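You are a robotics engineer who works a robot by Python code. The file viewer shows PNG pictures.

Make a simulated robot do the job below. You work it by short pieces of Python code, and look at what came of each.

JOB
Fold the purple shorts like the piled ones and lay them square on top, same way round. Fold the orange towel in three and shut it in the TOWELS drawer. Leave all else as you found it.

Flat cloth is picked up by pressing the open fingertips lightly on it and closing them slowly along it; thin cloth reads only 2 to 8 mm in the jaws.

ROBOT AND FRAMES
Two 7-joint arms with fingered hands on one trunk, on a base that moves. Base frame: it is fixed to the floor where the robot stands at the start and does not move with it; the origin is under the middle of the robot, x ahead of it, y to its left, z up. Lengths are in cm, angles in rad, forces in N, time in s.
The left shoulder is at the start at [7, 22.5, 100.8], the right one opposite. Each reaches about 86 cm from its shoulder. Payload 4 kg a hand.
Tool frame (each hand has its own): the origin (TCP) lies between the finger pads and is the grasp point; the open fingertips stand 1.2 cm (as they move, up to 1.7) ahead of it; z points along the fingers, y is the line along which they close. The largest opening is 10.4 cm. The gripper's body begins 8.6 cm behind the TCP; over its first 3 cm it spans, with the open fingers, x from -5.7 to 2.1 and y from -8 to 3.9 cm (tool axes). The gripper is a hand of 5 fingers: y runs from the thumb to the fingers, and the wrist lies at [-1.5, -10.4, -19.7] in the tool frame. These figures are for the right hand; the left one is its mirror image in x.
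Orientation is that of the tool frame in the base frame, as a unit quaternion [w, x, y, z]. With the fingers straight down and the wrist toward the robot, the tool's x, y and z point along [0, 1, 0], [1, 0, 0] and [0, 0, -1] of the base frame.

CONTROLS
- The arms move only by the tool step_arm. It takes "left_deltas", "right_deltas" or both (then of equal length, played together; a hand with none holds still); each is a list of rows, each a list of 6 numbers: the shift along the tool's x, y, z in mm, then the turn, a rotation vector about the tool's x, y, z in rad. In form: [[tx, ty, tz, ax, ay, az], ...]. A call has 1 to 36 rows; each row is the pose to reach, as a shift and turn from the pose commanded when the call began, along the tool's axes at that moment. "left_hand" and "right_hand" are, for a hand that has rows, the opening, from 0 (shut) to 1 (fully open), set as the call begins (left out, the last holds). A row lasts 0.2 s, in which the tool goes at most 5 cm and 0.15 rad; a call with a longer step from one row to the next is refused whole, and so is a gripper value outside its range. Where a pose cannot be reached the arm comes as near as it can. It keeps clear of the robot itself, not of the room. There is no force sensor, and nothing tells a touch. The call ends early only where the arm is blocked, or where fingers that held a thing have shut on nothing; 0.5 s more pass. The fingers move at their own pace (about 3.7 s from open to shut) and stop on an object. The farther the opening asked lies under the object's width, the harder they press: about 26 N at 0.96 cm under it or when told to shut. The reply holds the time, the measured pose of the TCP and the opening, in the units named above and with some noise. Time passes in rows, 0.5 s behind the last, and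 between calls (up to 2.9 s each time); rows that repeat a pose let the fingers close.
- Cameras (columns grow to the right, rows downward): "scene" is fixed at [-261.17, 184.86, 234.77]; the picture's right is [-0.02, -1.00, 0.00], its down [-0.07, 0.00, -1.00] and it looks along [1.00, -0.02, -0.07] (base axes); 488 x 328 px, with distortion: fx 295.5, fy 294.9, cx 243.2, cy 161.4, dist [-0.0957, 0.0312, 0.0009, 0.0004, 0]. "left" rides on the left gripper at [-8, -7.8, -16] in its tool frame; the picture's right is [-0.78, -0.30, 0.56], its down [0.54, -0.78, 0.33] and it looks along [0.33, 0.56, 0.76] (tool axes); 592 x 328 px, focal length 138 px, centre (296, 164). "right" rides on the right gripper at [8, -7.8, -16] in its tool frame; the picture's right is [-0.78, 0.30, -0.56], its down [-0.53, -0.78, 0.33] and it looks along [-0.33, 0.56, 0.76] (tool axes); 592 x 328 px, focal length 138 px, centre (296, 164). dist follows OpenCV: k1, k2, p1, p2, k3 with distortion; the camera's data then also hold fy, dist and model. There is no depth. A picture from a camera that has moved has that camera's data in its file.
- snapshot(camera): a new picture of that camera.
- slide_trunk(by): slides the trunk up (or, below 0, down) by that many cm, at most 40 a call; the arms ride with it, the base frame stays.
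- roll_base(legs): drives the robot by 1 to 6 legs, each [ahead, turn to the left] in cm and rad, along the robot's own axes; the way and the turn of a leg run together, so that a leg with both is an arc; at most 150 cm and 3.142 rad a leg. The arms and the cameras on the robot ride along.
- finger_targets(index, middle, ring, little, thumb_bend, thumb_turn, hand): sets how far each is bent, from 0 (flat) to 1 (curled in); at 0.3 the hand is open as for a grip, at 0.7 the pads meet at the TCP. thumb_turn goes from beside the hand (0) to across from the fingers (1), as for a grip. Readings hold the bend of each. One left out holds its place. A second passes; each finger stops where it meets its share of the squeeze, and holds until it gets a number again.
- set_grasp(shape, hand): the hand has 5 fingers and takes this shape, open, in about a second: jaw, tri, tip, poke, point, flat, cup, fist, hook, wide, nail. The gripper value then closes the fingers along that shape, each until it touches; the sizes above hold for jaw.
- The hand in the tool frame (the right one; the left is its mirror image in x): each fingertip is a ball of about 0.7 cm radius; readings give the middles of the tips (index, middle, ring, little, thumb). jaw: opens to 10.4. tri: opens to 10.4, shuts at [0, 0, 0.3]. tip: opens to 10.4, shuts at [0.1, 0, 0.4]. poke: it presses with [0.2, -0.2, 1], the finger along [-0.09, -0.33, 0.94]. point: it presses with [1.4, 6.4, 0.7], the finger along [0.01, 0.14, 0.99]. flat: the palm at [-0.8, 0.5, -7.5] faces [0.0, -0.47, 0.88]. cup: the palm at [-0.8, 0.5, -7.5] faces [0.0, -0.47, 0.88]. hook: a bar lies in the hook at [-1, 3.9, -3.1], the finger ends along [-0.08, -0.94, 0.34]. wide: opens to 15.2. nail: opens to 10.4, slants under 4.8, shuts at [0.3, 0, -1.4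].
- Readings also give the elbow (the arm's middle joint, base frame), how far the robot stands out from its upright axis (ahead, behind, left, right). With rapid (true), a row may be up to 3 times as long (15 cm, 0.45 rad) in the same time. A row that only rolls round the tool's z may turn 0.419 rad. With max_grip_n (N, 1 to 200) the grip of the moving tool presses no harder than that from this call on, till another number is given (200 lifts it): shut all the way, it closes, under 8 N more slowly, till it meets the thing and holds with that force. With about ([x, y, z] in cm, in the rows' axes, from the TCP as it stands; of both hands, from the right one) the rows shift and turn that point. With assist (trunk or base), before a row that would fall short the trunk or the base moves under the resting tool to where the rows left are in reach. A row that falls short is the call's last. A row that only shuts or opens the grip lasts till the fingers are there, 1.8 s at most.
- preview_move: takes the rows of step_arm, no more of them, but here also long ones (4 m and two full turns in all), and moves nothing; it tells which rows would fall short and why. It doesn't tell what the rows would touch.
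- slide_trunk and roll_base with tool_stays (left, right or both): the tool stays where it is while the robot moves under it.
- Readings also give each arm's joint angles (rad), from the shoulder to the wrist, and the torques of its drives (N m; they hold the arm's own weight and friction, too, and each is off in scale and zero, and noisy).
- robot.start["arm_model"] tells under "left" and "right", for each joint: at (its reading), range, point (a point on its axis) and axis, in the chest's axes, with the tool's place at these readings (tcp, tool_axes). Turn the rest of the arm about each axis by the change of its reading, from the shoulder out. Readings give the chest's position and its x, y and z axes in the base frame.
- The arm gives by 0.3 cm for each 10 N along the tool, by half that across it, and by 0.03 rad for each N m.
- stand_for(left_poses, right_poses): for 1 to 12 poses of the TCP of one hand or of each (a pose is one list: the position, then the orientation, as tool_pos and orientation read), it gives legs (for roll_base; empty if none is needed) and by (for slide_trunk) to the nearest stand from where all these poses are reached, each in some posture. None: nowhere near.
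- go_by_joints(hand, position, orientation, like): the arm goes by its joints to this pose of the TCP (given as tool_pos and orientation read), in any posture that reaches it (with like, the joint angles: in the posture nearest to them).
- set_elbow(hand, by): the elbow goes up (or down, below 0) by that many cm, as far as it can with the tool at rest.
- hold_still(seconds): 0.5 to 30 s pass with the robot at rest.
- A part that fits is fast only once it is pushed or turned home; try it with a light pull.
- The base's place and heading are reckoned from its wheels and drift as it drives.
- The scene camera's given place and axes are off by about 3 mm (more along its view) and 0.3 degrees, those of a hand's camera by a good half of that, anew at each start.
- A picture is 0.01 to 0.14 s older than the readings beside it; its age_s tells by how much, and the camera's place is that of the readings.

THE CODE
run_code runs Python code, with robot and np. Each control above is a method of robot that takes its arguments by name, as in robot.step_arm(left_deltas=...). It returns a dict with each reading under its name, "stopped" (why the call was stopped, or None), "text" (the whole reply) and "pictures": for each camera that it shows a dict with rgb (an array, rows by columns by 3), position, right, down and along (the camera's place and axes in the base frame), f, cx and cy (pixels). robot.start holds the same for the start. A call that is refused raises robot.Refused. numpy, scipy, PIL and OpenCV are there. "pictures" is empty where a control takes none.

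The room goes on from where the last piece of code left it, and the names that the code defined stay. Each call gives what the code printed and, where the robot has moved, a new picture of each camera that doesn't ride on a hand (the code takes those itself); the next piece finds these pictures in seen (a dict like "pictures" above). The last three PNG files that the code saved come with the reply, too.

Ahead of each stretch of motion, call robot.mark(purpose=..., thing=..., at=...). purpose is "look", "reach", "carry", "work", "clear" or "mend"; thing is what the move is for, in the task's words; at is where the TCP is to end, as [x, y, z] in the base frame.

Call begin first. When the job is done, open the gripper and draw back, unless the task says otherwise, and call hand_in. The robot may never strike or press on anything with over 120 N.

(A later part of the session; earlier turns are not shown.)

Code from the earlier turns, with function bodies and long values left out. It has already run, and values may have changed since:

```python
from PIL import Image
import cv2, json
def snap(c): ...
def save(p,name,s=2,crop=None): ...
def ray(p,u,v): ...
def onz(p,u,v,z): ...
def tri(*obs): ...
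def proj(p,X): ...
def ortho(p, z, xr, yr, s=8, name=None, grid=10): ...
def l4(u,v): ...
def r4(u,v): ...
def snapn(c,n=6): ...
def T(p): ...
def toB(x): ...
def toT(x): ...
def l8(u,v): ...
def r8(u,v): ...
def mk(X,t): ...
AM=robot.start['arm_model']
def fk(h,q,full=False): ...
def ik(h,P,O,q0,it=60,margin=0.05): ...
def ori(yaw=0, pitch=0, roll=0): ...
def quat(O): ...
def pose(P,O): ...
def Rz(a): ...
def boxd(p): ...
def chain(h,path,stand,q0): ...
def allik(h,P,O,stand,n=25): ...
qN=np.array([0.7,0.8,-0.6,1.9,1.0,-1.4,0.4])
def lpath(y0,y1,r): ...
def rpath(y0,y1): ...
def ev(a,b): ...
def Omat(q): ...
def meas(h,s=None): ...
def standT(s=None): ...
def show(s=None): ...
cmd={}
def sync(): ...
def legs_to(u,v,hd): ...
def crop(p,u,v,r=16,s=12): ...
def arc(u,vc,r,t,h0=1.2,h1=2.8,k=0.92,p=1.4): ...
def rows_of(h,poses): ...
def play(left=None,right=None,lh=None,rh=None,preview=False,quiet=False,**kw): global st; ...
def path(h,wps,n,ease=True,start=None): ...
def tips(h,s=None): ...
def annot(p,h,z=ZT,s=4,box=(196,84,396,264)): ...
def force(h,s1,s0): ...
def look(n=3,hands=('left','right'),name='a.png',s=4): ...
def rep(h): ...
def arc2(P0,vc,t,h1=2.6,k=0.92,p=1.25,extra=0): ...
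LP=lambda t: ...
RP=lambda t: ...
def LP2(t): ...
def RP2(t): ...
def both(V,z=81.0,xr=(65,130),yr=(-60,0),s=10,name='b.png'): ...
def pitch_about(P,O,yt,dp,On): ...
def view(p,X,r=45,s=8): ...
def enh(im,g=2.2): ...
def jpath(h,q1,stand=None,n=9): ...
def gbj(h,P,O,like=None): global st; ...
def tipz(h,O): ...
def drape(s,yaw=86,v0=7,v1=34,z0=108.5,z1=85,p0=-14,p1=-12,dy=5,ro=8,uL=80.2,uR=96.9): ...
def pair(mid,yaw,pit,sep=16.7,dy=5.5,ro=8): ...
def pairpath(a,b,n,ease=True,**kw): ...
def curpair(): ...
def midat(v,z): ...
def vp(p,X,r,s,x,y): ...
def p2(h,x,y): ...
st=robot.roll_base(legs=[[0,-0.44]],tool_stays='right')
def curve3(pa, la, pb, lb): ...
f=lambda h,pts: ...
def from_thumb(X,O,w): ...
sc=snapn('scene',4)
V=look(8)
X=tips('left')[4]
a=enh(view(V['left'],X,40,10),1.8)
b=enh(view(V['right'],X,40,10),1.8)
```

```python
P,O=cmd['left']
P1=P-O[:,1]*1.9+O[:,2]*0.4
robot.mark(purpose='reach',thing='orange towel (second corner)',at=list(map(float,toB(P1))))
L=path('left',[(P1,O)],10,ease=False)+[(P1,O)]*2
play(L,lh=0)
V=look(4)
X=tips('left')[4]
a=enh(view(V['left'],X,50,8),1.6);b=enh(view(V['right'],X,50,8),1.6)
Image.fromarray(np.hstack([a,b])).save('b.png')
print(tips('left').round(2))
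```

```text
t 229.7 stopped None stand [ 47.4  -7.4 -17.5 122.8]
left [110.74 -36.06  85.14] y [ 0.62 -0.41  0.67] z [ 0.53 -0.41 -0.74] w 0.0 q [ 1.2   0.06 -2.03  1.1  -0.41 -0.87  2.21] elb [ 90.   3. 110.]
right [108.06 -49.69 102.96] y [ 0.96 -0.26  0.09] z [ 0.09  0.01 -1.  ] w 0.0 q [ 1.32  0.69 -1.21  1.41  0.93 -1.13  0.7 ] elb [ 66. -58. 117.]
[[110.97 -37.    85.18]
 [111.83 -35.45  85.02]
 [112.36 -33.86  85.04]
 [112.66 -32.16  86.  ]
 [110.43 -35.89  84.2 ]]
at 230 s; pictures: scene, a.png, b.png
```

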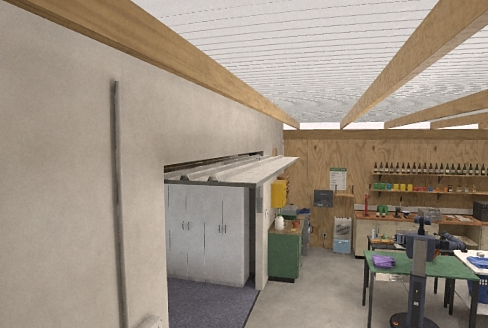

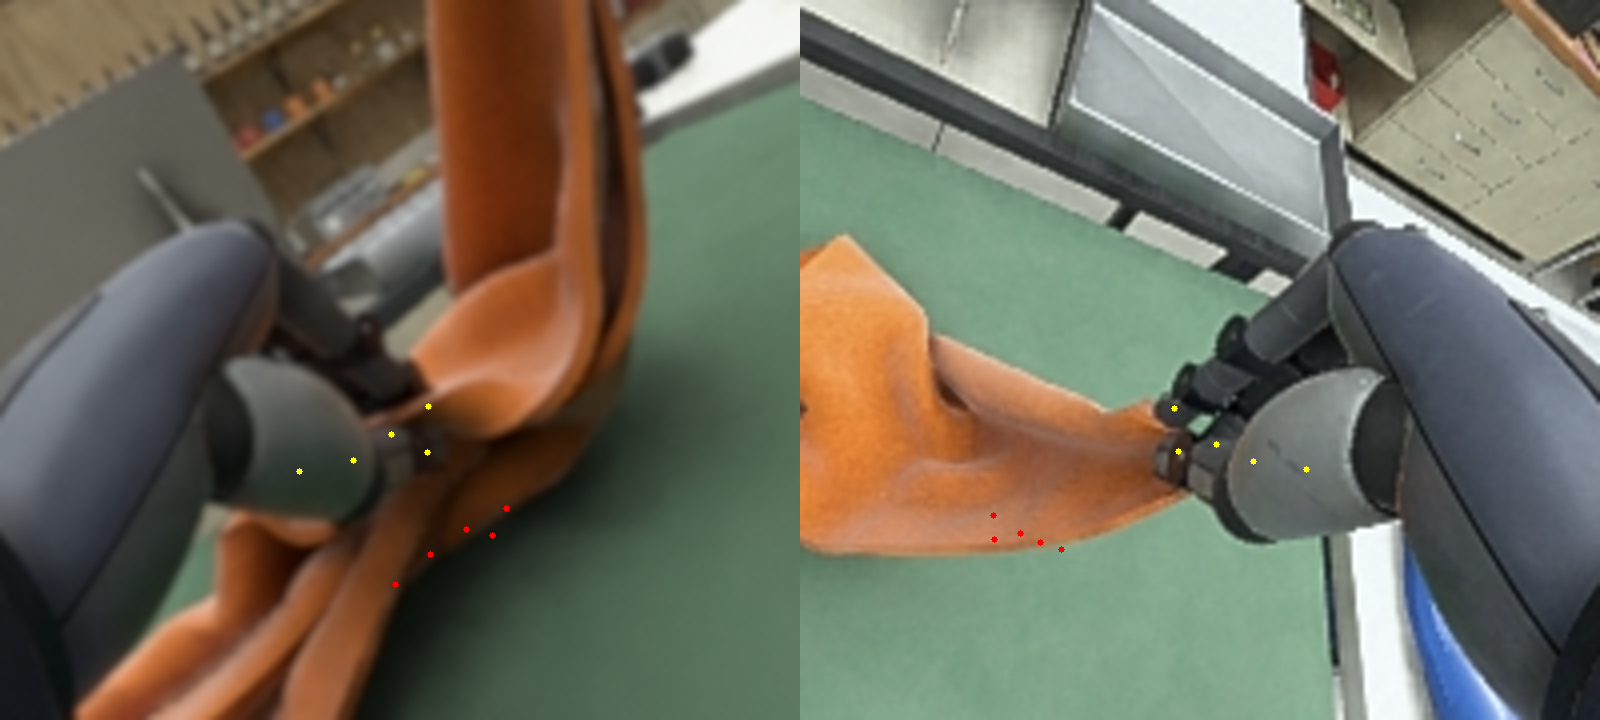

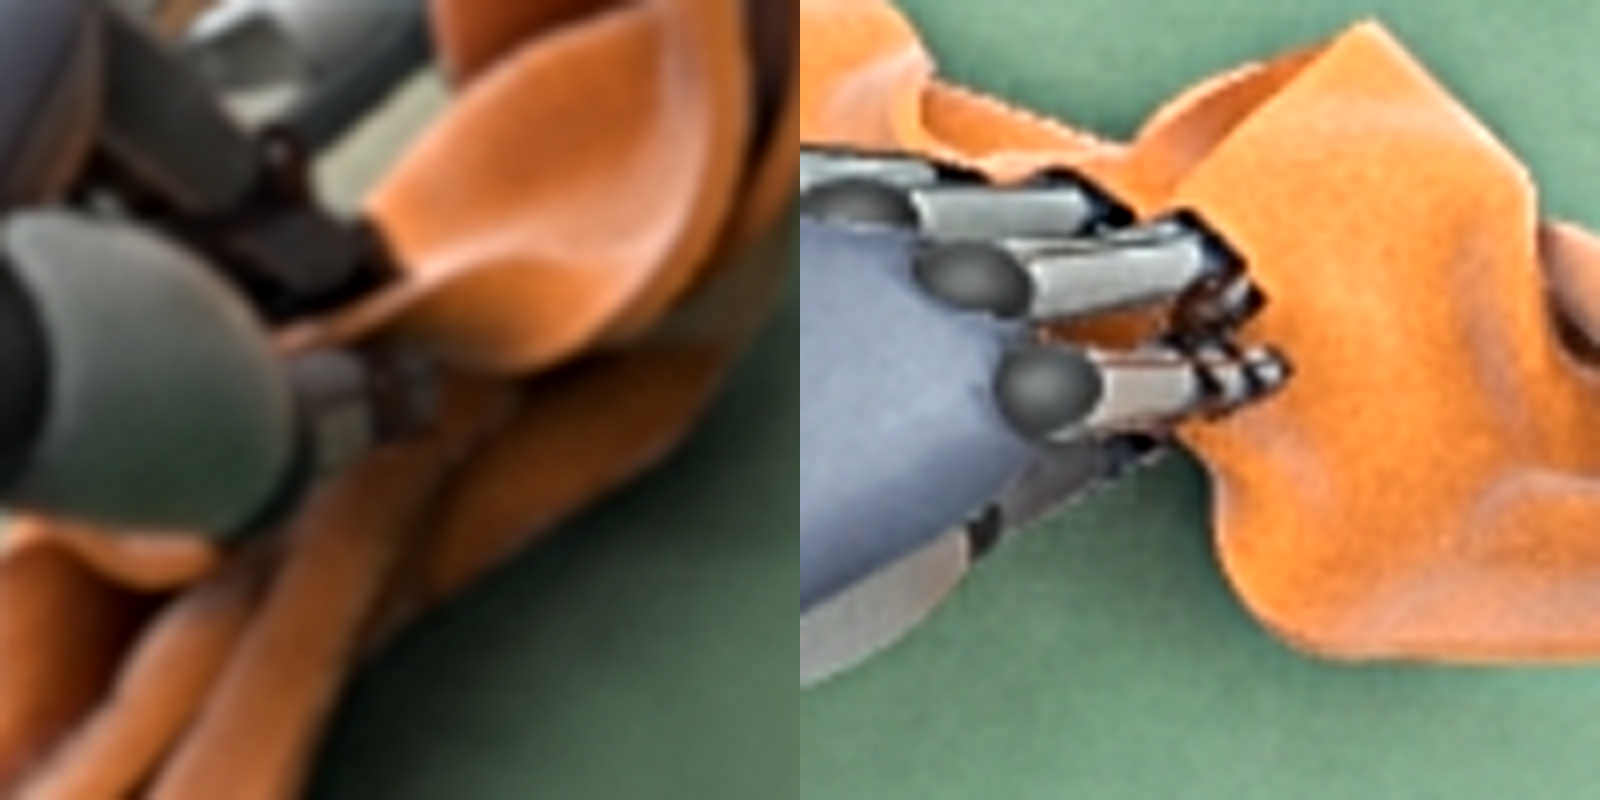

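```python
L=path('left',[((111.5,-33.5,92),ori(-30,32,-4)),((113.5,-29.5,103),ori(-22,15,-8))],12)
r=play(L,preview=True)
c=chain('left',L,standT(),np.array(st['left_joint angles']))
for o in c[::3]: print(o['q'].round(2),round(o['ep'],2),round(o['reach'],1),round(o['elb']))
print(cmd['right'][1].round(2), ori(-15,5,0).round(2))
```

```text
every row is in reach
left fingertips at the last pose, as now bent (base frame): [[99.7, -62.6, 102.8], [100.7, -61.3, 102.6], [101.6, -59.7, 102.6], [102.4, -58.3, 103.7], [99.0, -61.2, 102.4]]
[ 1.22  0.07 -2.02  1.12 -0.36 -0.86  2.18] 0.0 56.3 111
[ 1.36  0.15 -2.    1.3  -0.08 -0.86  2.01] 0.0 53.4 115
[ 1.55  0.22 -1.98  1.42  0.32 -0.84  1.82] 0.0 51.2 121
[ 1.7   0.26 -1.97  1.42  0.7  -0.82  1.63] 0.0 51.1 126
[[ 0.26  0.96  0.09]
 [ 0.97 -0.26  0.01]
 [ 0.03  0.09 -1.  ]] [[ 0.26  0.96  0.08]
 [ 0.97 -0.26 -0.02]
 [ 0.    0.09 -1.  ]]
at 230 s; pictures: scene
```

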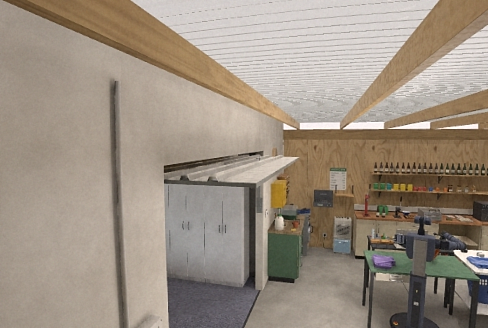

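```python
robot.mark(purpose='carry',thing='orange towel',at=list(map(float,toB(L[-1][0]))))
play(L)
V=look(4)
Image.fromarray(np.vstack([cv2.resize(V[h]['rgb'],None,fx=2.2,fy=2.2,interpolation=cv2.INTER_CUBIC) for h in V])).save('b.png')
```

```text
t 233.2 stopped None stand [ 47.4  -7.4 -17.5 122.6]
left [113.43 -29.46 103.06] y [ 0.9  -0.36  0.26] z [ 0.19 -0.23 -0.96] w 0.0 q [ 1.75  0.27 -1.96  1.42  0.85 -0.83  1.54] elb [ 93.   9. 128.]
right [108.07 -49.7  102.96] y [ 0.96 -0.26  0.09] z [ 0.09  0.01 -1.  ] w 0.0 q [ 1.33  0.69 -1.21  1.41  0.93 -1.13  0.7 ] elb [ 66. -58. 117.]
at 233 s; pictures: scene, a.png, b.png
```

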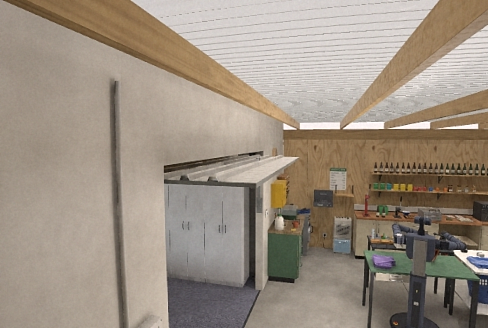

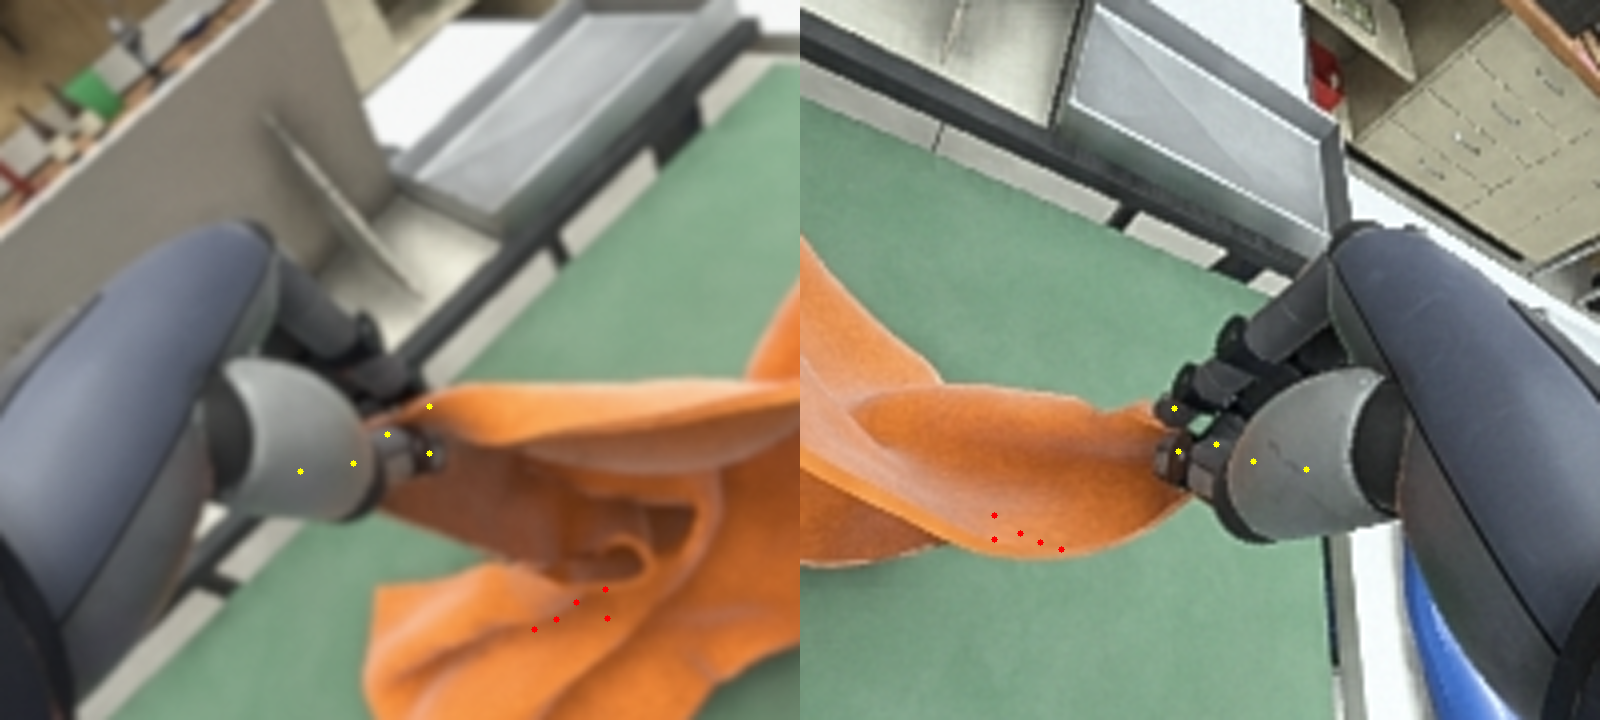

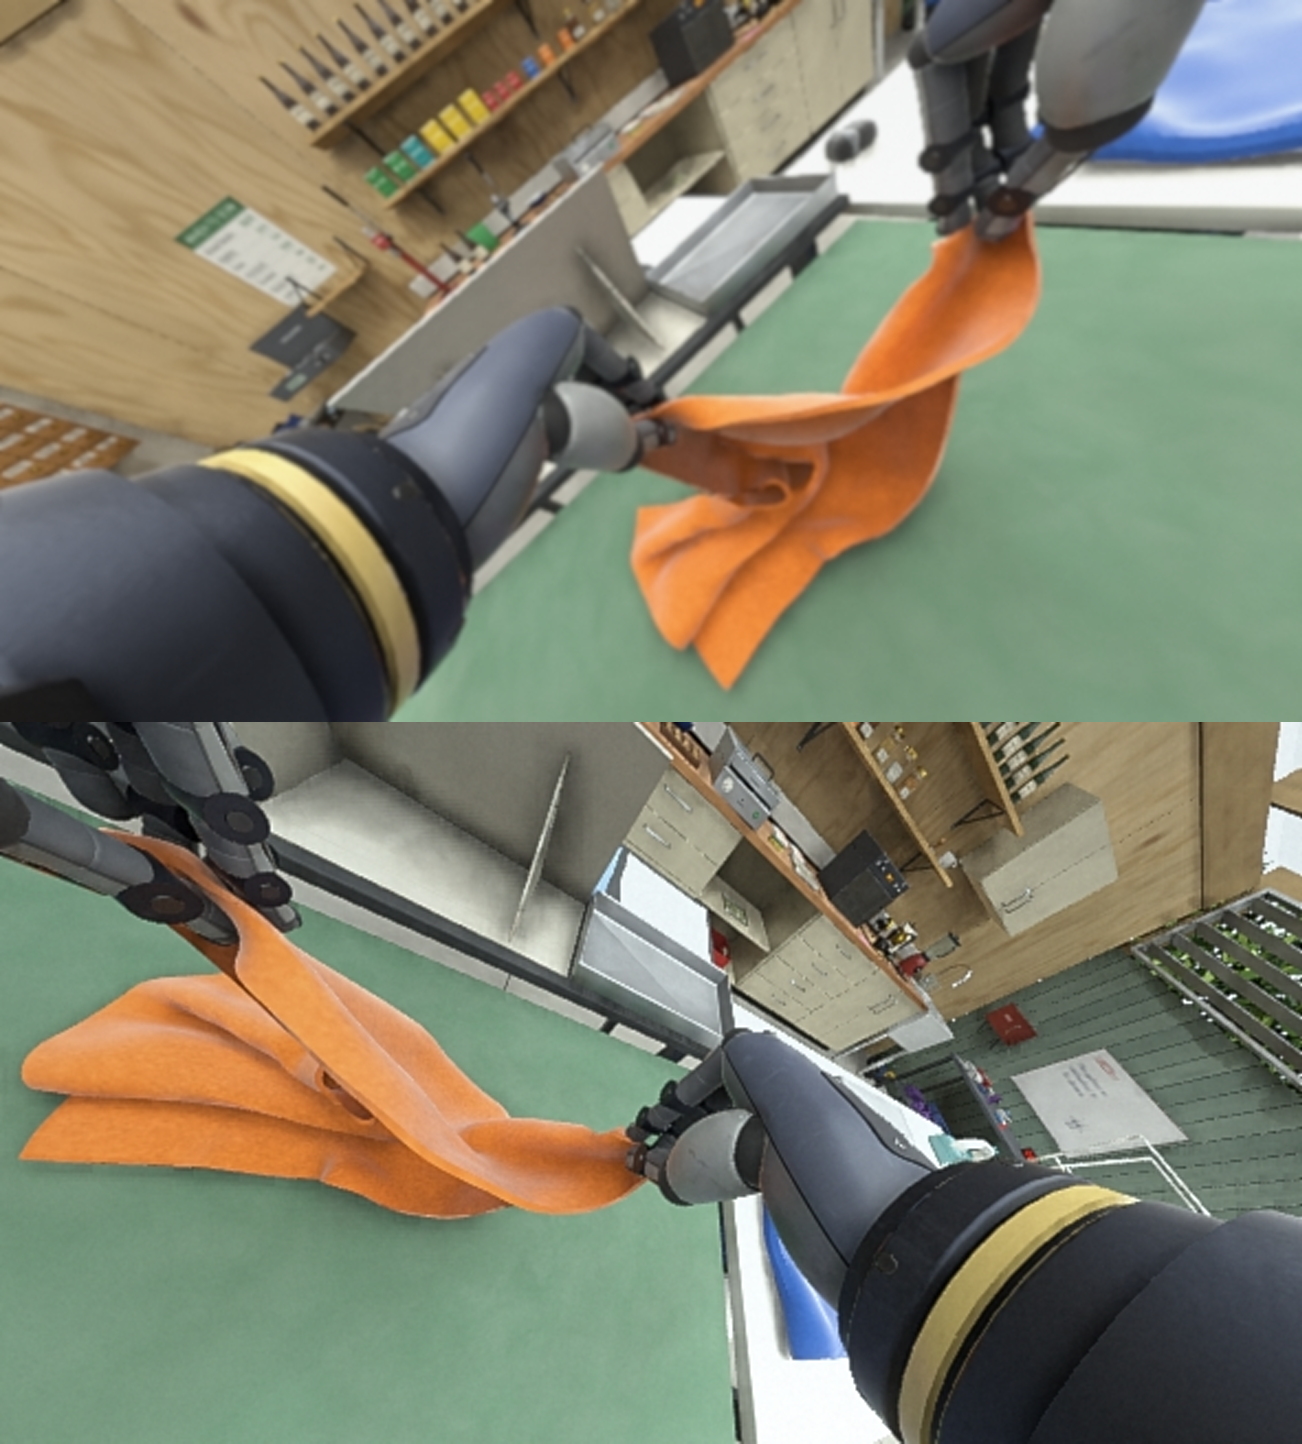

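```python
V=look(8)
def crop(p,box,s): return cv2.resize(p['rgb'][box[1]:box[3],box[0]:box[2]],None,fx=s,fy=s,interpolation=cv2.INTER_CUBIC)
a=enh(crop(V['left'],(270,70,490,230),6),1.6);b=enh(crop(V['right'],(20,30,310,240),5),1.6)
Image.fromarray(a).save('a.png');Image.fromarray(b).save('b.png')
```

```text
at 233 s; pictures: a.png, b.png
```

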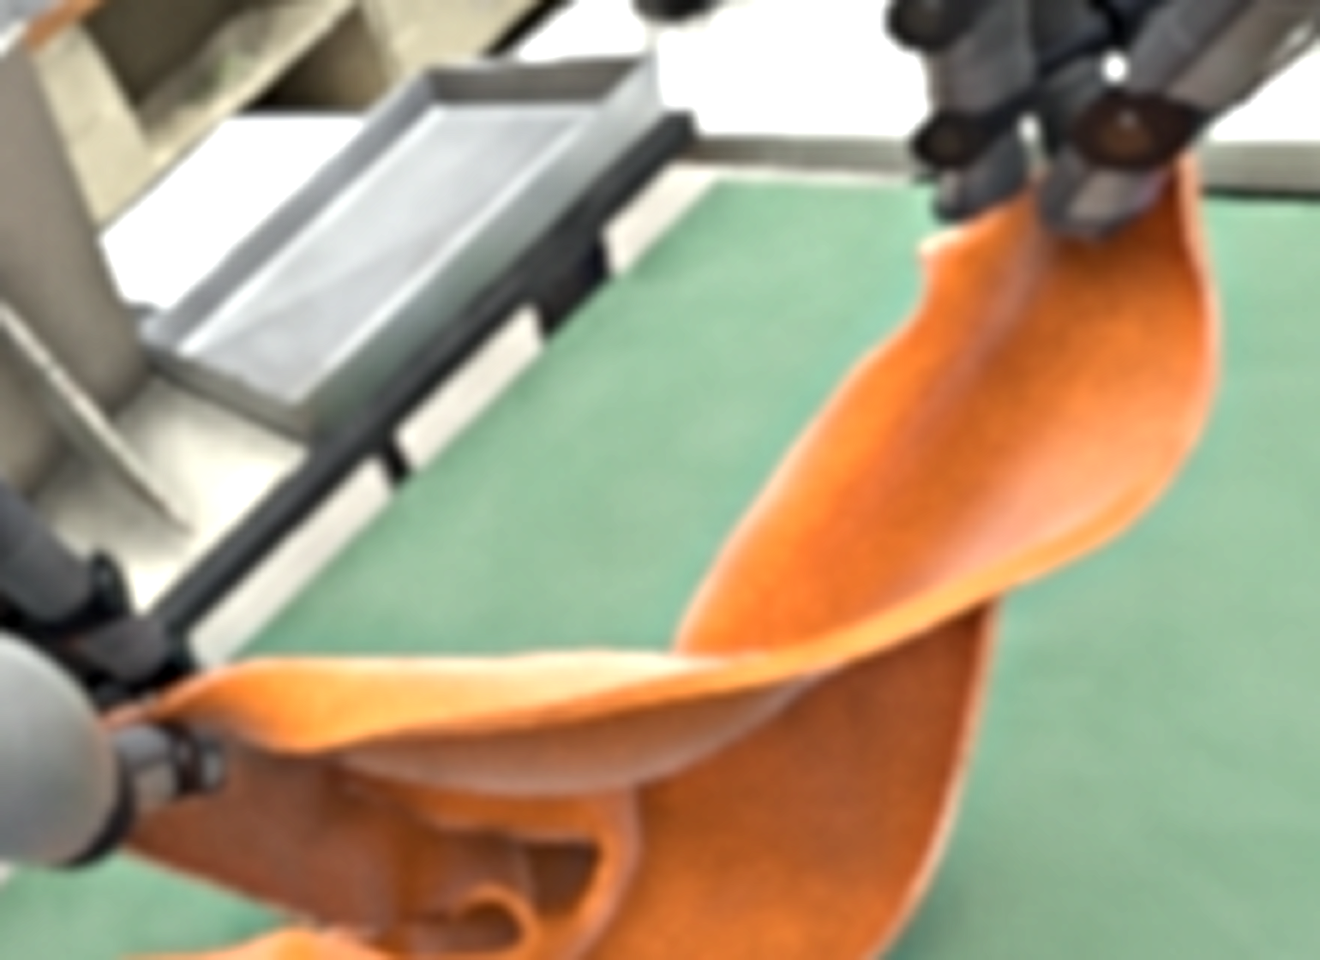

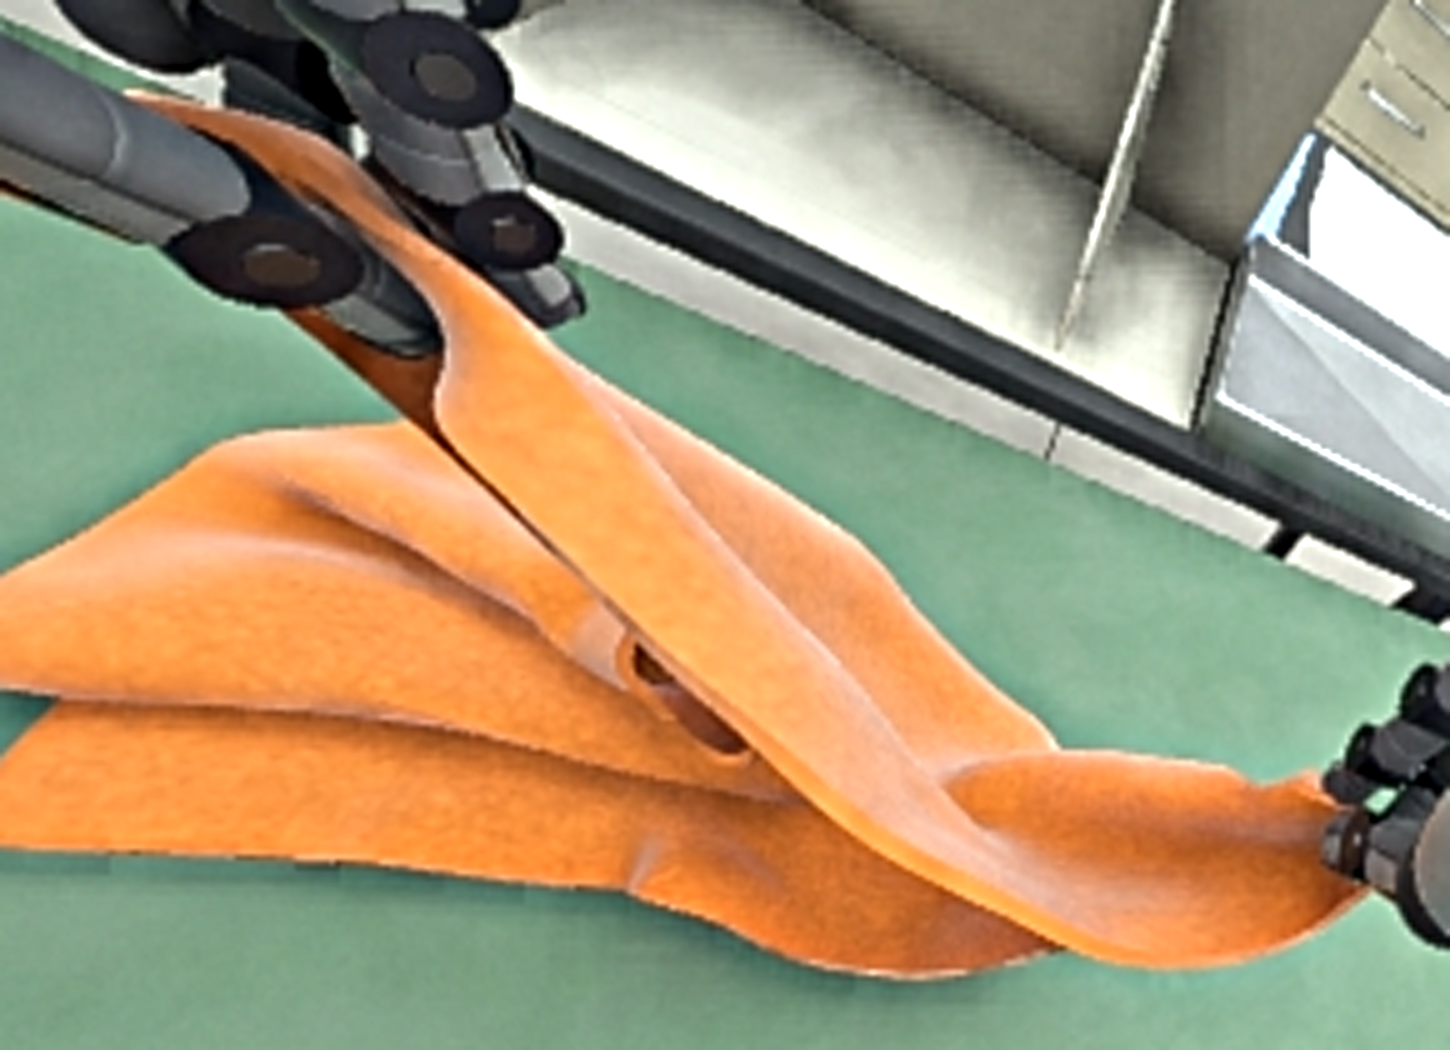

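```python
fa=lambda x,y:(270+(x+.5)/6-.5,70+(y+.5)/6-.5);fb=lambda x,y:(20+(x+.5)/5-.5,30+(y+.5)/5-.5)
la=[fa(*p) for p in [(170,718),(230,735),(300,752),(400,740),(520,725),(650,700),(780,680),(900,640),(1010,590),(1120,535),(1200,430),(1220,350),(1205,260),(1190,165)]]
lb=[fb(*p) for p in [(300,185),(380,250),(430,300),(443,360),(438,410),(480,475),(600,590),(750,745),(850,835),(950,895),(1060,945),(1150,968),(1250,960),(1320,925),(1365,890)]]
c=curve3(V['left'],la,V['right'],lb)
Xs=np.array([x[0] for x in c])
for x in c: print(x[0].round(1),x[1])
print(np.linalg.norm(np.diff(Xs,axis=0),axis=1).sum())
print(tips('left').round(1),tips('right').round(1))
print(tri((V['left'],*fa(925,250)),(V['right'],*fb(1315,775))))
```

```text
[112.2 -29.5 104.6] [0.0, 0.0]
[111.8 -30.2 103.4] [0.01, 0.01]
[110.3 -31.  103.3] [0.0, 0.0]
[109.  -32.5 103. ] [0.01, 0.01]
[107.9 -34.3 102.3] [0.0, 0.0]
[106.6 -36.1 102.1] [0.01, 0.01]
[105.6 -37.9 101.5] [0.01, 0.01]
[104.7 -39.7 101.2] [0.01, 0.01]
[104.2 -41.5 101. ] [0.0, 0.0]
[103.8 -43.9 100.1] [0.0, 0.0]
[103.3 -43.5 103.3] [0.0, 0.0]
[103.  -41.9 106.3] [0.0, 0.0]
[102.9 -40.4 108.9] [0.0, 0.0]
[103.  -39.5 110.6] [0.0, 0.0]
29.880299082802242
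[[113.8 -30.3 102.8]
 [114.4 -28.5 102.6]
 [114.6 -26.9 102.6]
 [115.1 -25.4 103.7]
 [112.6 -29.2 102.4]] [[108.6 -49.1 102.7]
 [107.7 -51.  102.6]
 [107.3 -52.4 102.9]
 [107.  -53.9 104. ]
 [107.2 -49.4 102.5]]
(array([109.24, -48.71, 101.4 ]), [0.13, 0.13])
at 233 s; pictures: none, as the robot has not moved
```

```python
def seq(vc):
    k=[[60,vc-2,112,0,25],[66,vc-2,97,0,20],[106,vc-2,95,0,20],[96,vc-2,97,0,20],[80.5,vc-2,82.5,0,20],[72,vc,92,0,35],[60,vc,83,0,50],[64.7,vc,80.2,0,50],[80,vc,97,0,20],[96,vc,83,0,-15]]
    Ls=[];Rs=[]
    for a,b in zip(k[:-1],k[1:]):
        l,r=pairpath(a,b,5,False,sep=25,dy=0,ro=0);Ls+=l;Rs+=r
    return Ls,Rs
print(qN)
for bv in (-7.4,-13,-19):
  for bu in (23,27,31):
    for zc in (114,122,130):
        Ls,Rs=seq(-19)
        a=chain('left',Ls,(bu,bv,0,zc),qN);b=chain('right',Rs,(bu,bv,0,zc),qN)
        print(bv,bu,zc,ev(a,b),'q2max',round(max(o['q'][1] for o in a),2),round(max(o['q'][1] for o in b),2))
```

```text
[ 0.7  0.8 -0.6  1.9  1.  -1.4  0.4]
-7.4 23 114 [6.69, 64.11, 25.14, 4.12, 25.0, 97.18, 0.05] q2max 0.27 1.38
-7.4 23 122 [13.8, 64.13, 25.14, 4.63, 25.0, 96.24, 0.05] q2max 0.4 2.52
-7.4 23 130 [23.53, 64.13, 25.14, 1.8, 23.08, 98.21, 0.05] q2max 0.16 2.52
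-7.4 27 114 [9.32, 61.17, 25.14, 0.63, 25.0, 89.17, 0.05] q2max 0.24 1.45
-7.4 27 122 [11.88, 62.88, 25.14, 0.95, 22.4, 99.6, 0.05] q2max 0.4 2.52
-7.4 27 130 [11.32, 64.11, 25.14, 0.0, 25.0, 97.42, 0.05] q2max 0.31 1.78
-7.4 31 114 [11.85, 57.47, 25.13, 0.0, 25.0, 91.94, 0.05] q2max 0.21 2.52
-7.4 31 122 [14.21, 59.27, 25.14, 0.0, 25.0, 101.45, 0.05] q2max 0.05 2.52
-7.4 31 130 [12.9, 62.07, 25.13, 0.0, 25.0, 97.09, 0.05] q2max 0.33 2.12
-13 23 114 [7.37, 63.4, 25.14, 3.86, 25.0, 91.1, 0.05] q2max 0.58 1.13
-13 23 122 [10.11, 64.11, 25.14, 6.6, 25.0, 98.3, 0.05] q2max 0.57 1.09
-13 23 130 [24.82, 64.12, 25.14, 1.77, 18.71, 99.59, 0.05] q2max 0.36 1.14
-13 27 114 [10.15, 59.57, 25.13, 2.3, 23.67, 98.15, 0.05] q2max 0.46 1.08
-13 27 122 [13.21, 61.32, 25.14, 3.03, 24.3, 95.98, 0.05] q2max 0.59 1.09
-13 27 130 [13.64, 64.02, 25.14, 1.12, 24.8, 98.11, 0.05] q2max 0.48 1.14
-13 31 114 [13.39, 55.75, 25.13, 0.2, 23.2, 96.02, 0.05] q2max 0.42 1.09
-13 31 122 [16.1, 57.63, 25.14, 0.0, 23.36, 94.24, 0.05] q2max 0.58 1.08
-13 31 130 [15.25, 60.5, 25.15, 0.0, 24.41, 97.01, 0.05] q2max 0.54 0.2
-19 23 114 [6.34, 62.29, 25.14, 3.85, 21.83, 95.41, 0.05] q2max 0.79 0.8
-19 23 122 [8.77, 63.96, 25.14, 9.24, 17.38, 101.43, 0.05] q2max 0.74 0.75
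-19 23 130 [8.35, 64.12, 25.14, 7.97, 17.48, 101.01, 0.05] q2max 0.67 0.8
-19 27 114 [8.88, 58.4, 25.14, 1.58, 17.35, 92.71, 0.05] q2max 0.81 0.81
-19 27 122 [11.4, 60.19, 25.14, 6.5, 10.88, 99.11, 0.05] q2max 0.79 0.79
-19 27 130 [10.97, 62.95, 25.14, 3.15, 10.35, 98.8, 0.05] q2max 0.75 0.67
-19 31 114 [11.32, 54.49, 25.14, 1.06, 10.97, 90.6, 0.05] q2max 0.81 0.81
-19 31 122 [13.49, 56.39, 25.14, 1.46, 4.78, 97.39, 0.05] q2max 0.81 0.81
-19 31 130 [12.42, 59.35, 25.14, 0.0, 6.16, 97.42, 0.05] q2max 0.78 0.88
at 233 s; pictures: none, as the robot has not moved
```

```python
print(np.array(AM['left']['range']).round(2).T)
def keyrep(keys,stand,sep=25,dy=0,ro=0,q0=None):
    ql=qN if q0 is None else q0[0];qr=qN if q0 is None else q0[1];prev=keys[0]
    for k in keys:
        l,r=pairpath(prev,k,6,False,sep=sep,dy=dy,ro=ro)
        a=chain('left',l,stand,ql);b=chain('right',r,stand,qr);ql=a[-1]['q'];qr=b[-1]['q'];prev=k
        print(k,ev(a,b),ql.round(1),qr.round(1))
vc=-19
keys=[[106,vc-2,95,0,20],[96,vc-2,97,0,20],[80.5,vc-2,82.5,0,20],[72,vc,88,0,35],[61,vc,82,0,50],[64.7,vc,80.2,0,50],[80,vc,95,0,10],[96,vc,83,0,-15]]
for stand in [(27,-7.4,0,122),(24,-13,0,122),(20,-13,0,122)]:
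    print(stand);keyrep(keys,stand)
```

```text
[[-1.15 -0.4  -2.57  0.03 -2.86 -2.01 -3.  ]
 [ 2.97  2.57  2.57  2.51  2.86  2.01  3.  ]]
(27, -7.4, 0, 122)
[106, -21, 95, 0, 20] [0.01, 60.9, 56.97, 8.92, 25.0, 105.37, 0.31] [ 1.1 -0.1 -0.9  0.8  0.  -0.9  0.9] [ 0.9  0.4 -0.6  1.1  0.4 -0.8  0.4]
[96, -21, 97, 0, 20] [0.0, 59.32, 46.83, 9.24, 25.0, 102.48, 0.36] [ 0.9  0.1 -0.9  1.4 -0.  -1.3  0.9] [ 0.7  0.6 -0.6  1.6  0.4 -1.1  0.6]
[80.5, -21, 82.5, 0, 20] [0.0, 49.82, 39.07, 10.35, 25.0, 93.91, 0.52] [ 0.5  0.2 -1.1  1.7 -0.4 -1.3  1.2] [ 0.1  0.8 -0.5  2.  -0.  -0.9  0.9]
[72, -19, 88, 0, 35] [0.0, 42.97, 30.13, 8.85, 25.0, 92.51, 0.22] [ 0.3  0.4 -1.3  2.1 -0.8 -1.5  1.3] [-0.4  0.7 -0.3  2.3 -0.5 -0.8  1.1]
[61, -19, 82, 0, 50] [0.03, 40.99, 30.39, 8.63, 25.0, 90.96, 0.23] [ 0.1  0.4 -1.5  1.9 -1.4 -1.5  1.6] [-0.8  0.5 -0.2  2.1 -2.  -0.6  2.3]
[64.7, -19, 80.2, 0, 50] [0.01, 43.15, 36.23, 13.59, 25.0, 90.98, 0.36] [ 0.2  0.4 -1.5  1.8 -1.3 -1.5  1.7] [-0.7  0.5 -0.2  2.  -2.  -0.5  2.3]
[80, -19, 95, 0, 10] [0.02, 39.82, 29.76, 9.03, 25.0, 91.5, 0.21] [ 0.6  0.2 -0.9  2.  -0.  -1.7  0.9] [ 0.4  0.8 -0.5  2.2  0.4 -1.4  0.7]
[96, -19, 83, 0, -15] [0.03, 62.87, 37.89, 7.93, 25.0, 97.15, 0.24] [ 1.1 -0.2 -0.7  0.5  0.3 -1.2  0.5] [ 0.9  0.3 -0.7  0.9  0.6 -1.2  0.3]
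(24, -13, 0, 122)
[106, -21, 95, 0, 20] [0.01, 61.92, 59.68, 9.77, 25.0, 107.27, 0.36] [ 1.1 -0.  -0.8  0.7  0.1 -0.8  0.7] [ 1.   0.3 -0.7  0.9  0.4 -0.8  0.4]
[96, -21, 97, 0, 20] [0.01, 60.28, 49.49, 10.21, 25.0, 102.71, 0.42] [ 0.9  0.2 -0.8  1.4  0.1 -1.2  0.8] [ 0.8  0.5 -0.7  1.5  0.3 -1.1  0.6]
[80.5, -21, 82.5, 0, 20] [0.0, 50.32, 41.1, 11.77, 25.0, 94.28, 0.61] [ 0.5  0.3 -1.   1.7 -0.3 -1.2  1.1] [ 0.3  0.6 -0.6  1.9 -0.1 -0.9  0.9]
[72, -19, 88, 0, 35] [0.0, 42.55, 31.97, 10.21, 25.0, 93.25, 0.29] [ 0.3  0.5 -1.1  2.1 -0.7 -1.3  1.2] [-0.1  0.7 -0.6  2.2 -0.6 -0.9  1.1]
[61, -19, 82, 0, 50] [0.0, 39.07, 32.01, 9.6, 25.0, 92.53, 0.29] [-0.   0.5 -1.3  2.  -1.4 -1.3  1.7] [-0.6  0.6 -0.5  2.1 -1.7 -0.8  1.9]
[64.7, -19, 80.2, 0, 50] [0.01, 41.6, 36.78, 14.01, 25.0, 92.21, 0.47] [ 0.1  0.5 -1.3  1.9 -1.4 -1.3  1.7] [-0.5  0.5 -0.5  2.  -1.7 -0.7  1.9]
[80, -19, 95, 0, 10] [0.02, 39.3, 31.93, 10.28, 25.0, 92.42, 0.29] [ 0.6  0.3 -0.8  1.9  0.1 -1.6  0.8] [ 0.5  0.5 -0.5  2.1  0.3 -1.5  0.7]
[96, -19, 83, 0, -15] [0.03, 64.1, 40.73, 8.58, 25.0, 97.85, 0.15] [ 1.2 -0.2 -0.7  0.2  0.4 -1.   0.3] [ 1.1  0.1 -0.6  0.6  0.5 -1.2  0.2]
(20, -13, 0, 122)
[106, -21, 95, 0, 20] [1.97, 64.13, 63.59, 8.18, 25.0, 112.67, 0.05] [ 1.4 -0.2 -2.2  0.2  1.4 -0.4  0.9] [ 1.2  0.1 -0.7  0.4  0.5 -0.6  0.3]
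[96, -21, 97, 0, 20] [0.02, 64.05, 53.41, 8.89, 25.0, 104.5, 0.1] [ 1.8  0.  -2.5  1.1  0.9 -0.6  1.8] [ 0.9  0.4 -0.7  1.3  0.3 -1.   0.6]
[80.5, -21, 82.5, 0, 20] [0.0, 53.99, 44.37, 11.75, 25.0, 96.37, 0.08] [ 1.6  0.1 -2.5  1.6  0.3 -1.1  2.4] [ 0.4  0.6 -0.7  1.7 -0.  -0.9  0.9]
[72, -19, 88, 0, 35] [0.0, 45.54, 34.74, 12.54, 25.0, 94.77, 0.05] [ 1.6  0.2 -2.5  2.   0.1 -1.6  2.5] [ 0.   0.6 -0.6  2.1 -0.5 -0.9  1.1]
[61, -19, 82, 0, 50] [0.02, 40.1, 34.52, 12.55, 25.0, 94.29, 0.05] [ 0.9  0.4 -2.2  1.9 -0.8 -2.   2.1] [-0.5  0.5 -0.5  2.  -1.6 -0.7  1.9]
[64.7, -19, 80.2, 0, 50] [0.01, 42.92, 37.94, 12.94, 25.0, 93.52, 0.07] [ 0.9  0.4 -2.2  1.8 -0.7 -1.8  2.1] [-0.4  0.5 -0.5  1.9 -1.6 -0.6  1.9]
[80, -19, 95, 0, 10] [0.02, 42.93, 34.86, 14.47, 25.0, 92.82, 0.27] [ 1.5  0.5 -1.7  1.8  0.6 -1.3  1.5] [ 0.6  0.5 -0.6  1.9  0.3 -1.4  0.6]
[96, -19, 83, 0, -15] [3.89, 64.11, 44.6, 8.4, 25.0, 99.44, 0.05] [ 1.3 -0.  -1.8  0.4  1.4 -0.9  0.5] [ 1.3 -0.  -0.7  0.1  0.7 -0.9  0.1]
at 233 s; pictures: none, as the robot has not moved
```

```python
u0,v0,h0,zc=standT()
mid=np.array([u0,v0,0])+Rz(h0)@np.array([53,-12.6,128])
(lP,lO),(rP,rO)=pair(mid,h0,35,sep=24.5,dy=0,ro=0)
print(lP,rP)
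L=path('left',[((109,-26.5,116),ori(-20,24,-4)),(lP,lO)],16);R=path('right',[((102,-49,116),ori(-16,20,0)),(rP,rO)],16)
print([round(np.linalg.norm(a[0]-b[0]),1) for a,b in zip(L,R)])
r=play(L,R,preview=True)
a=chain('left',L,standT(),np.array(st['left_joint angles']));b=chain('right',R,standT(),np.array(st['right_joint angles']))
print(ev(a,b),a[-1]['q'].round(2),b[-1]['q'].round(2))
```

```text
[ 97.85 -23.68 128.  ] [ 90.5  -47.05 128.  ]
[np.float64(21.2), np.float64(21.5), np.float64(21.8), np.float64(22.2), np.float64(22.6), np.float64(23.0), np.float64(23.4), np.float64(23.7), np.float64(24.0), np.float64(24.2), np.float64(24.4), np.float64(24.5), np.float64(24.5), np.float64(24.5), np.float64(24.5), np.float64(24.5)]
every row is in reach
left fingertips at the last pose, as now bent (base frame): [[86.6, -52.4, 127.9], [87.6, -50.8, 127.9], [88.0, -49.2, 127.9], [88.4, -47.8, 129.1], [85.9, -51.2, 127.1]]
right fingertips at the last pose, as now bent (base frame): [[73.3, -71.4, 127.9], [71.9, -72.9, 127.8], [70.9, -73.9, 128.0], [69.7, -74.9, 129.1], [72.0, -71.3, 127.2]]
[0.03, 51.02, 30.66, 13.51, 21.16, 117.21, 0.24] [ 2.31  0.34 -1.77  2.03  0.96 -1.48  1.77] [ 1.58  1.14 -0.96  2.27  0.86 -1.42  1.03]
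at 233 s; pictures: scene
```

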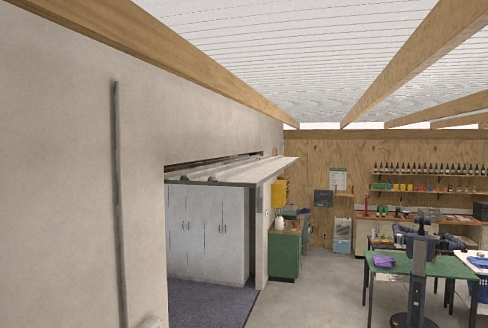

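```python
mid=np.array([u0,v0,0])+Rz(h0)@np.array([57,-12,127])
(lP,lO),(rP,rO)=pair(mid,h0,33,sep=24.5,dy=0,ro=0)
L=path('left',[((110.5,-27,115.5),ori(-20,24,-4)),(lP,lO)],15);R=path('right',[((103.7,-49.2,115.5),ori(-16,20,0)),(rP,rO)],15)
robot.mark(purpose='carry',thing='orange towel',at=list(map(float,toB(mid))))
play(L,R)
V=look(3)
Image.fromarray(np.vstack([cv2.resize(V[h]['rgb'],None,fx=2.2,fy=2.2,interpolation=cv2.INTER_CUBIC) for h in V])).save('b.png')
```

```text
t 236.7 stopped None stand [ 47.4  -7.4 -17.5 122.9]
left [101.69 -24.23 127.  ] y [ 0.8  -0.25  0.54] z [ 0.52 -0.16 -0.84] w 0.0 q [ 2.25  0.35 -1.8   1.94  0.93 -1.4   1.7 ] elb [ 88.  13. 142.]
right [ 94.49 -47.64 127.07] y [ 0.8  -0.25  0.54] z [ 0.52 -0.16 -0.84] w 0.0 q [ 1.54  1.04 -0.99  2.15  0.81 -1.4   0.99] elb [ 56. -63. 123.]
at 238 s; pictures: scene, a.png, b.png
```

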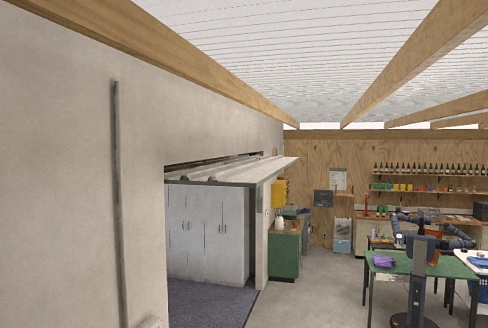

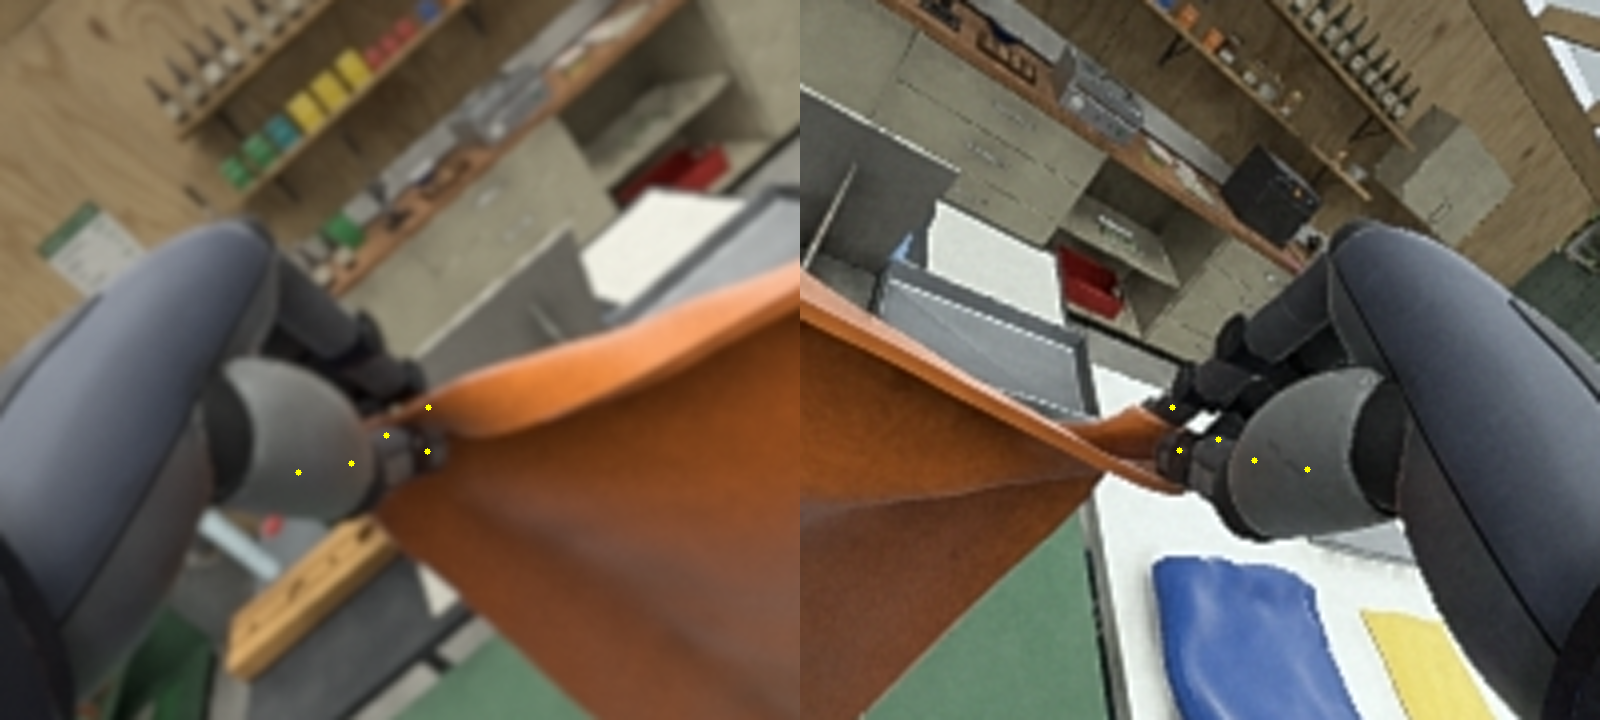

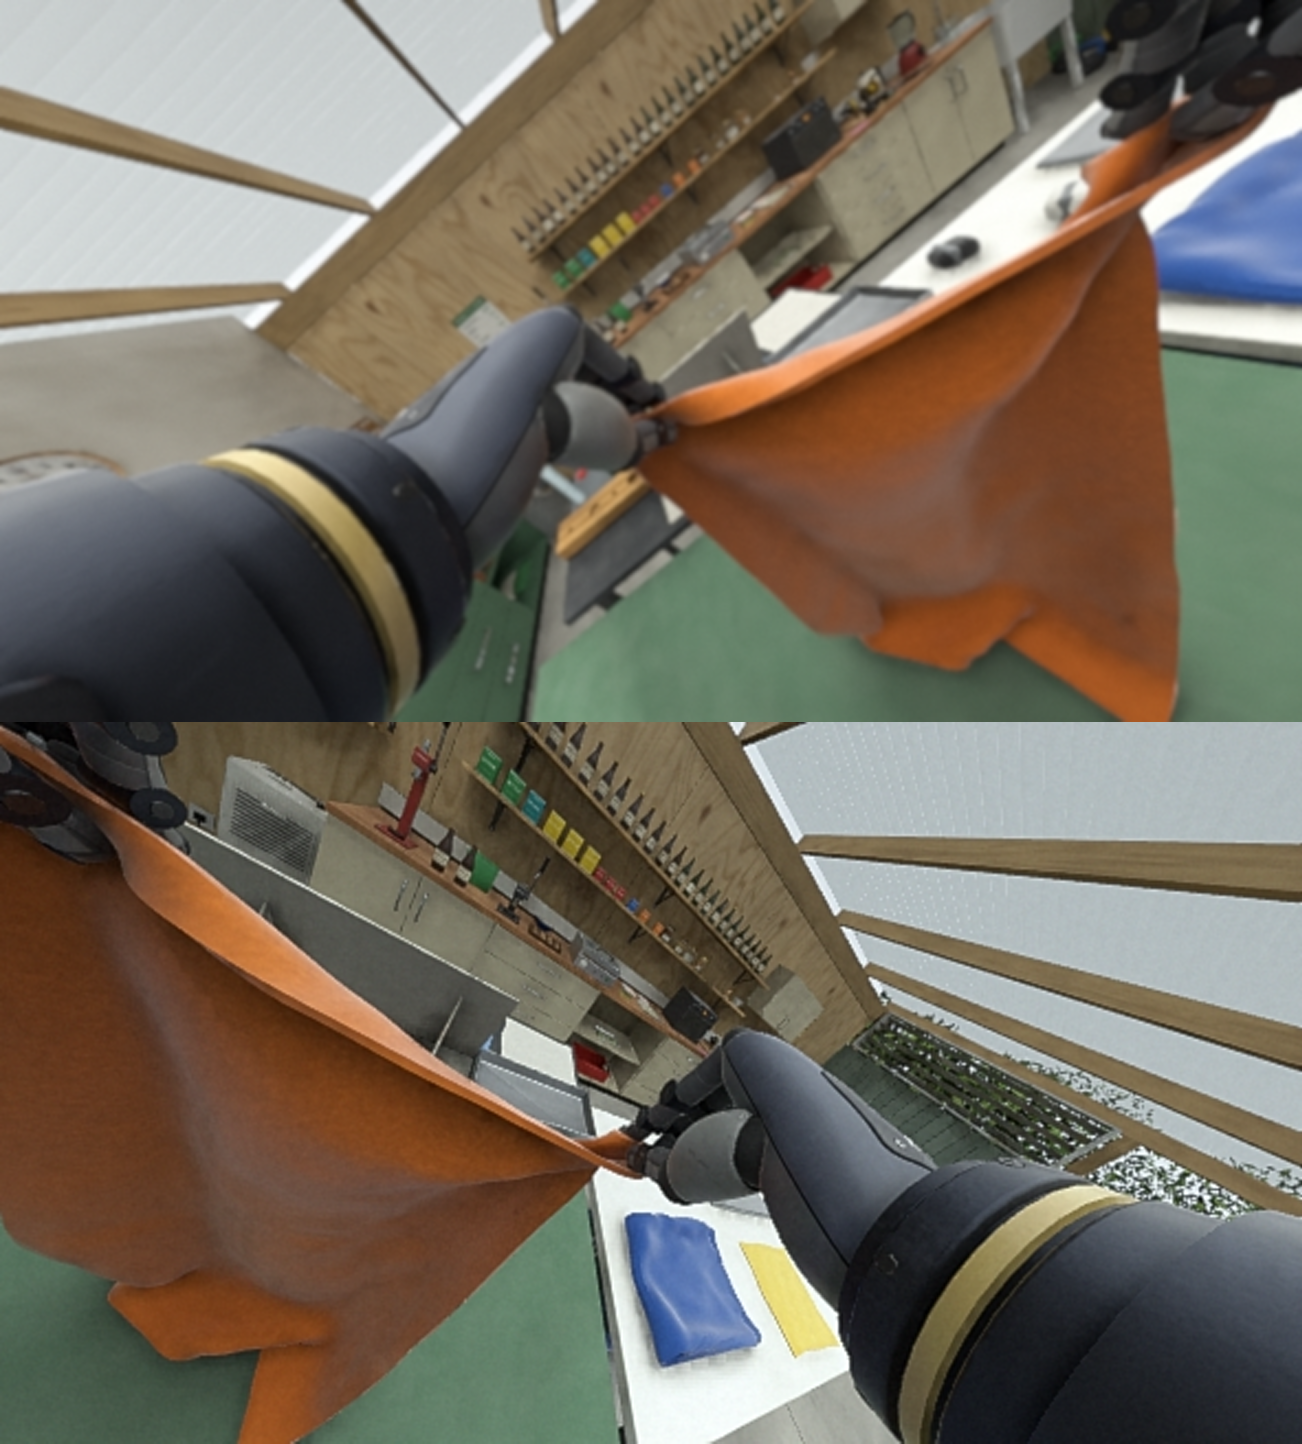

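```python
robot.mark(purpose='carry',thing='orange towel',at=list(map(float,toB([59,-19.4,127]))))
st=robot.roll_base(legs=[[0,float(np.radians(-h0))],[-45,0]]);sync();show()
V=look(3)
Image.fromarray(np.vstack([cv2.resize(V[h]['rgb'],None,fx=2.2,fy=2.2,interpolation=cv2.INTER_CUBIC) for h in V])).save('b.png')
sc=snapn('scene',4);save(sc,'c.png',6,(340,200,488,328))
```

```text
t 241.9 stopped None stand [  1.5  -7.2  -0.5 122.9]
left [ 57.67  -7.2  127.17] y [ 0.84 -0.01  0.55] z [ 0.55 -0.   -0.84] w 0.0 q [ 2.26  0.35 -1.81  1.94  0.94 -1.39  1.71] elb [ 33.  25. 143.]
right [ 57.51 -31.71 127.15] y [ 0.84 -0.01  0.55] z [ 0.55 -0.01 -0.84] w 0.0 q [ 1.54  1.04 -0.99  2.15  0.81 -1.4   0.99] elb [ 26. -57. 123.]
at 244 s; pictures: scene, a.png, b.png, c.png
```

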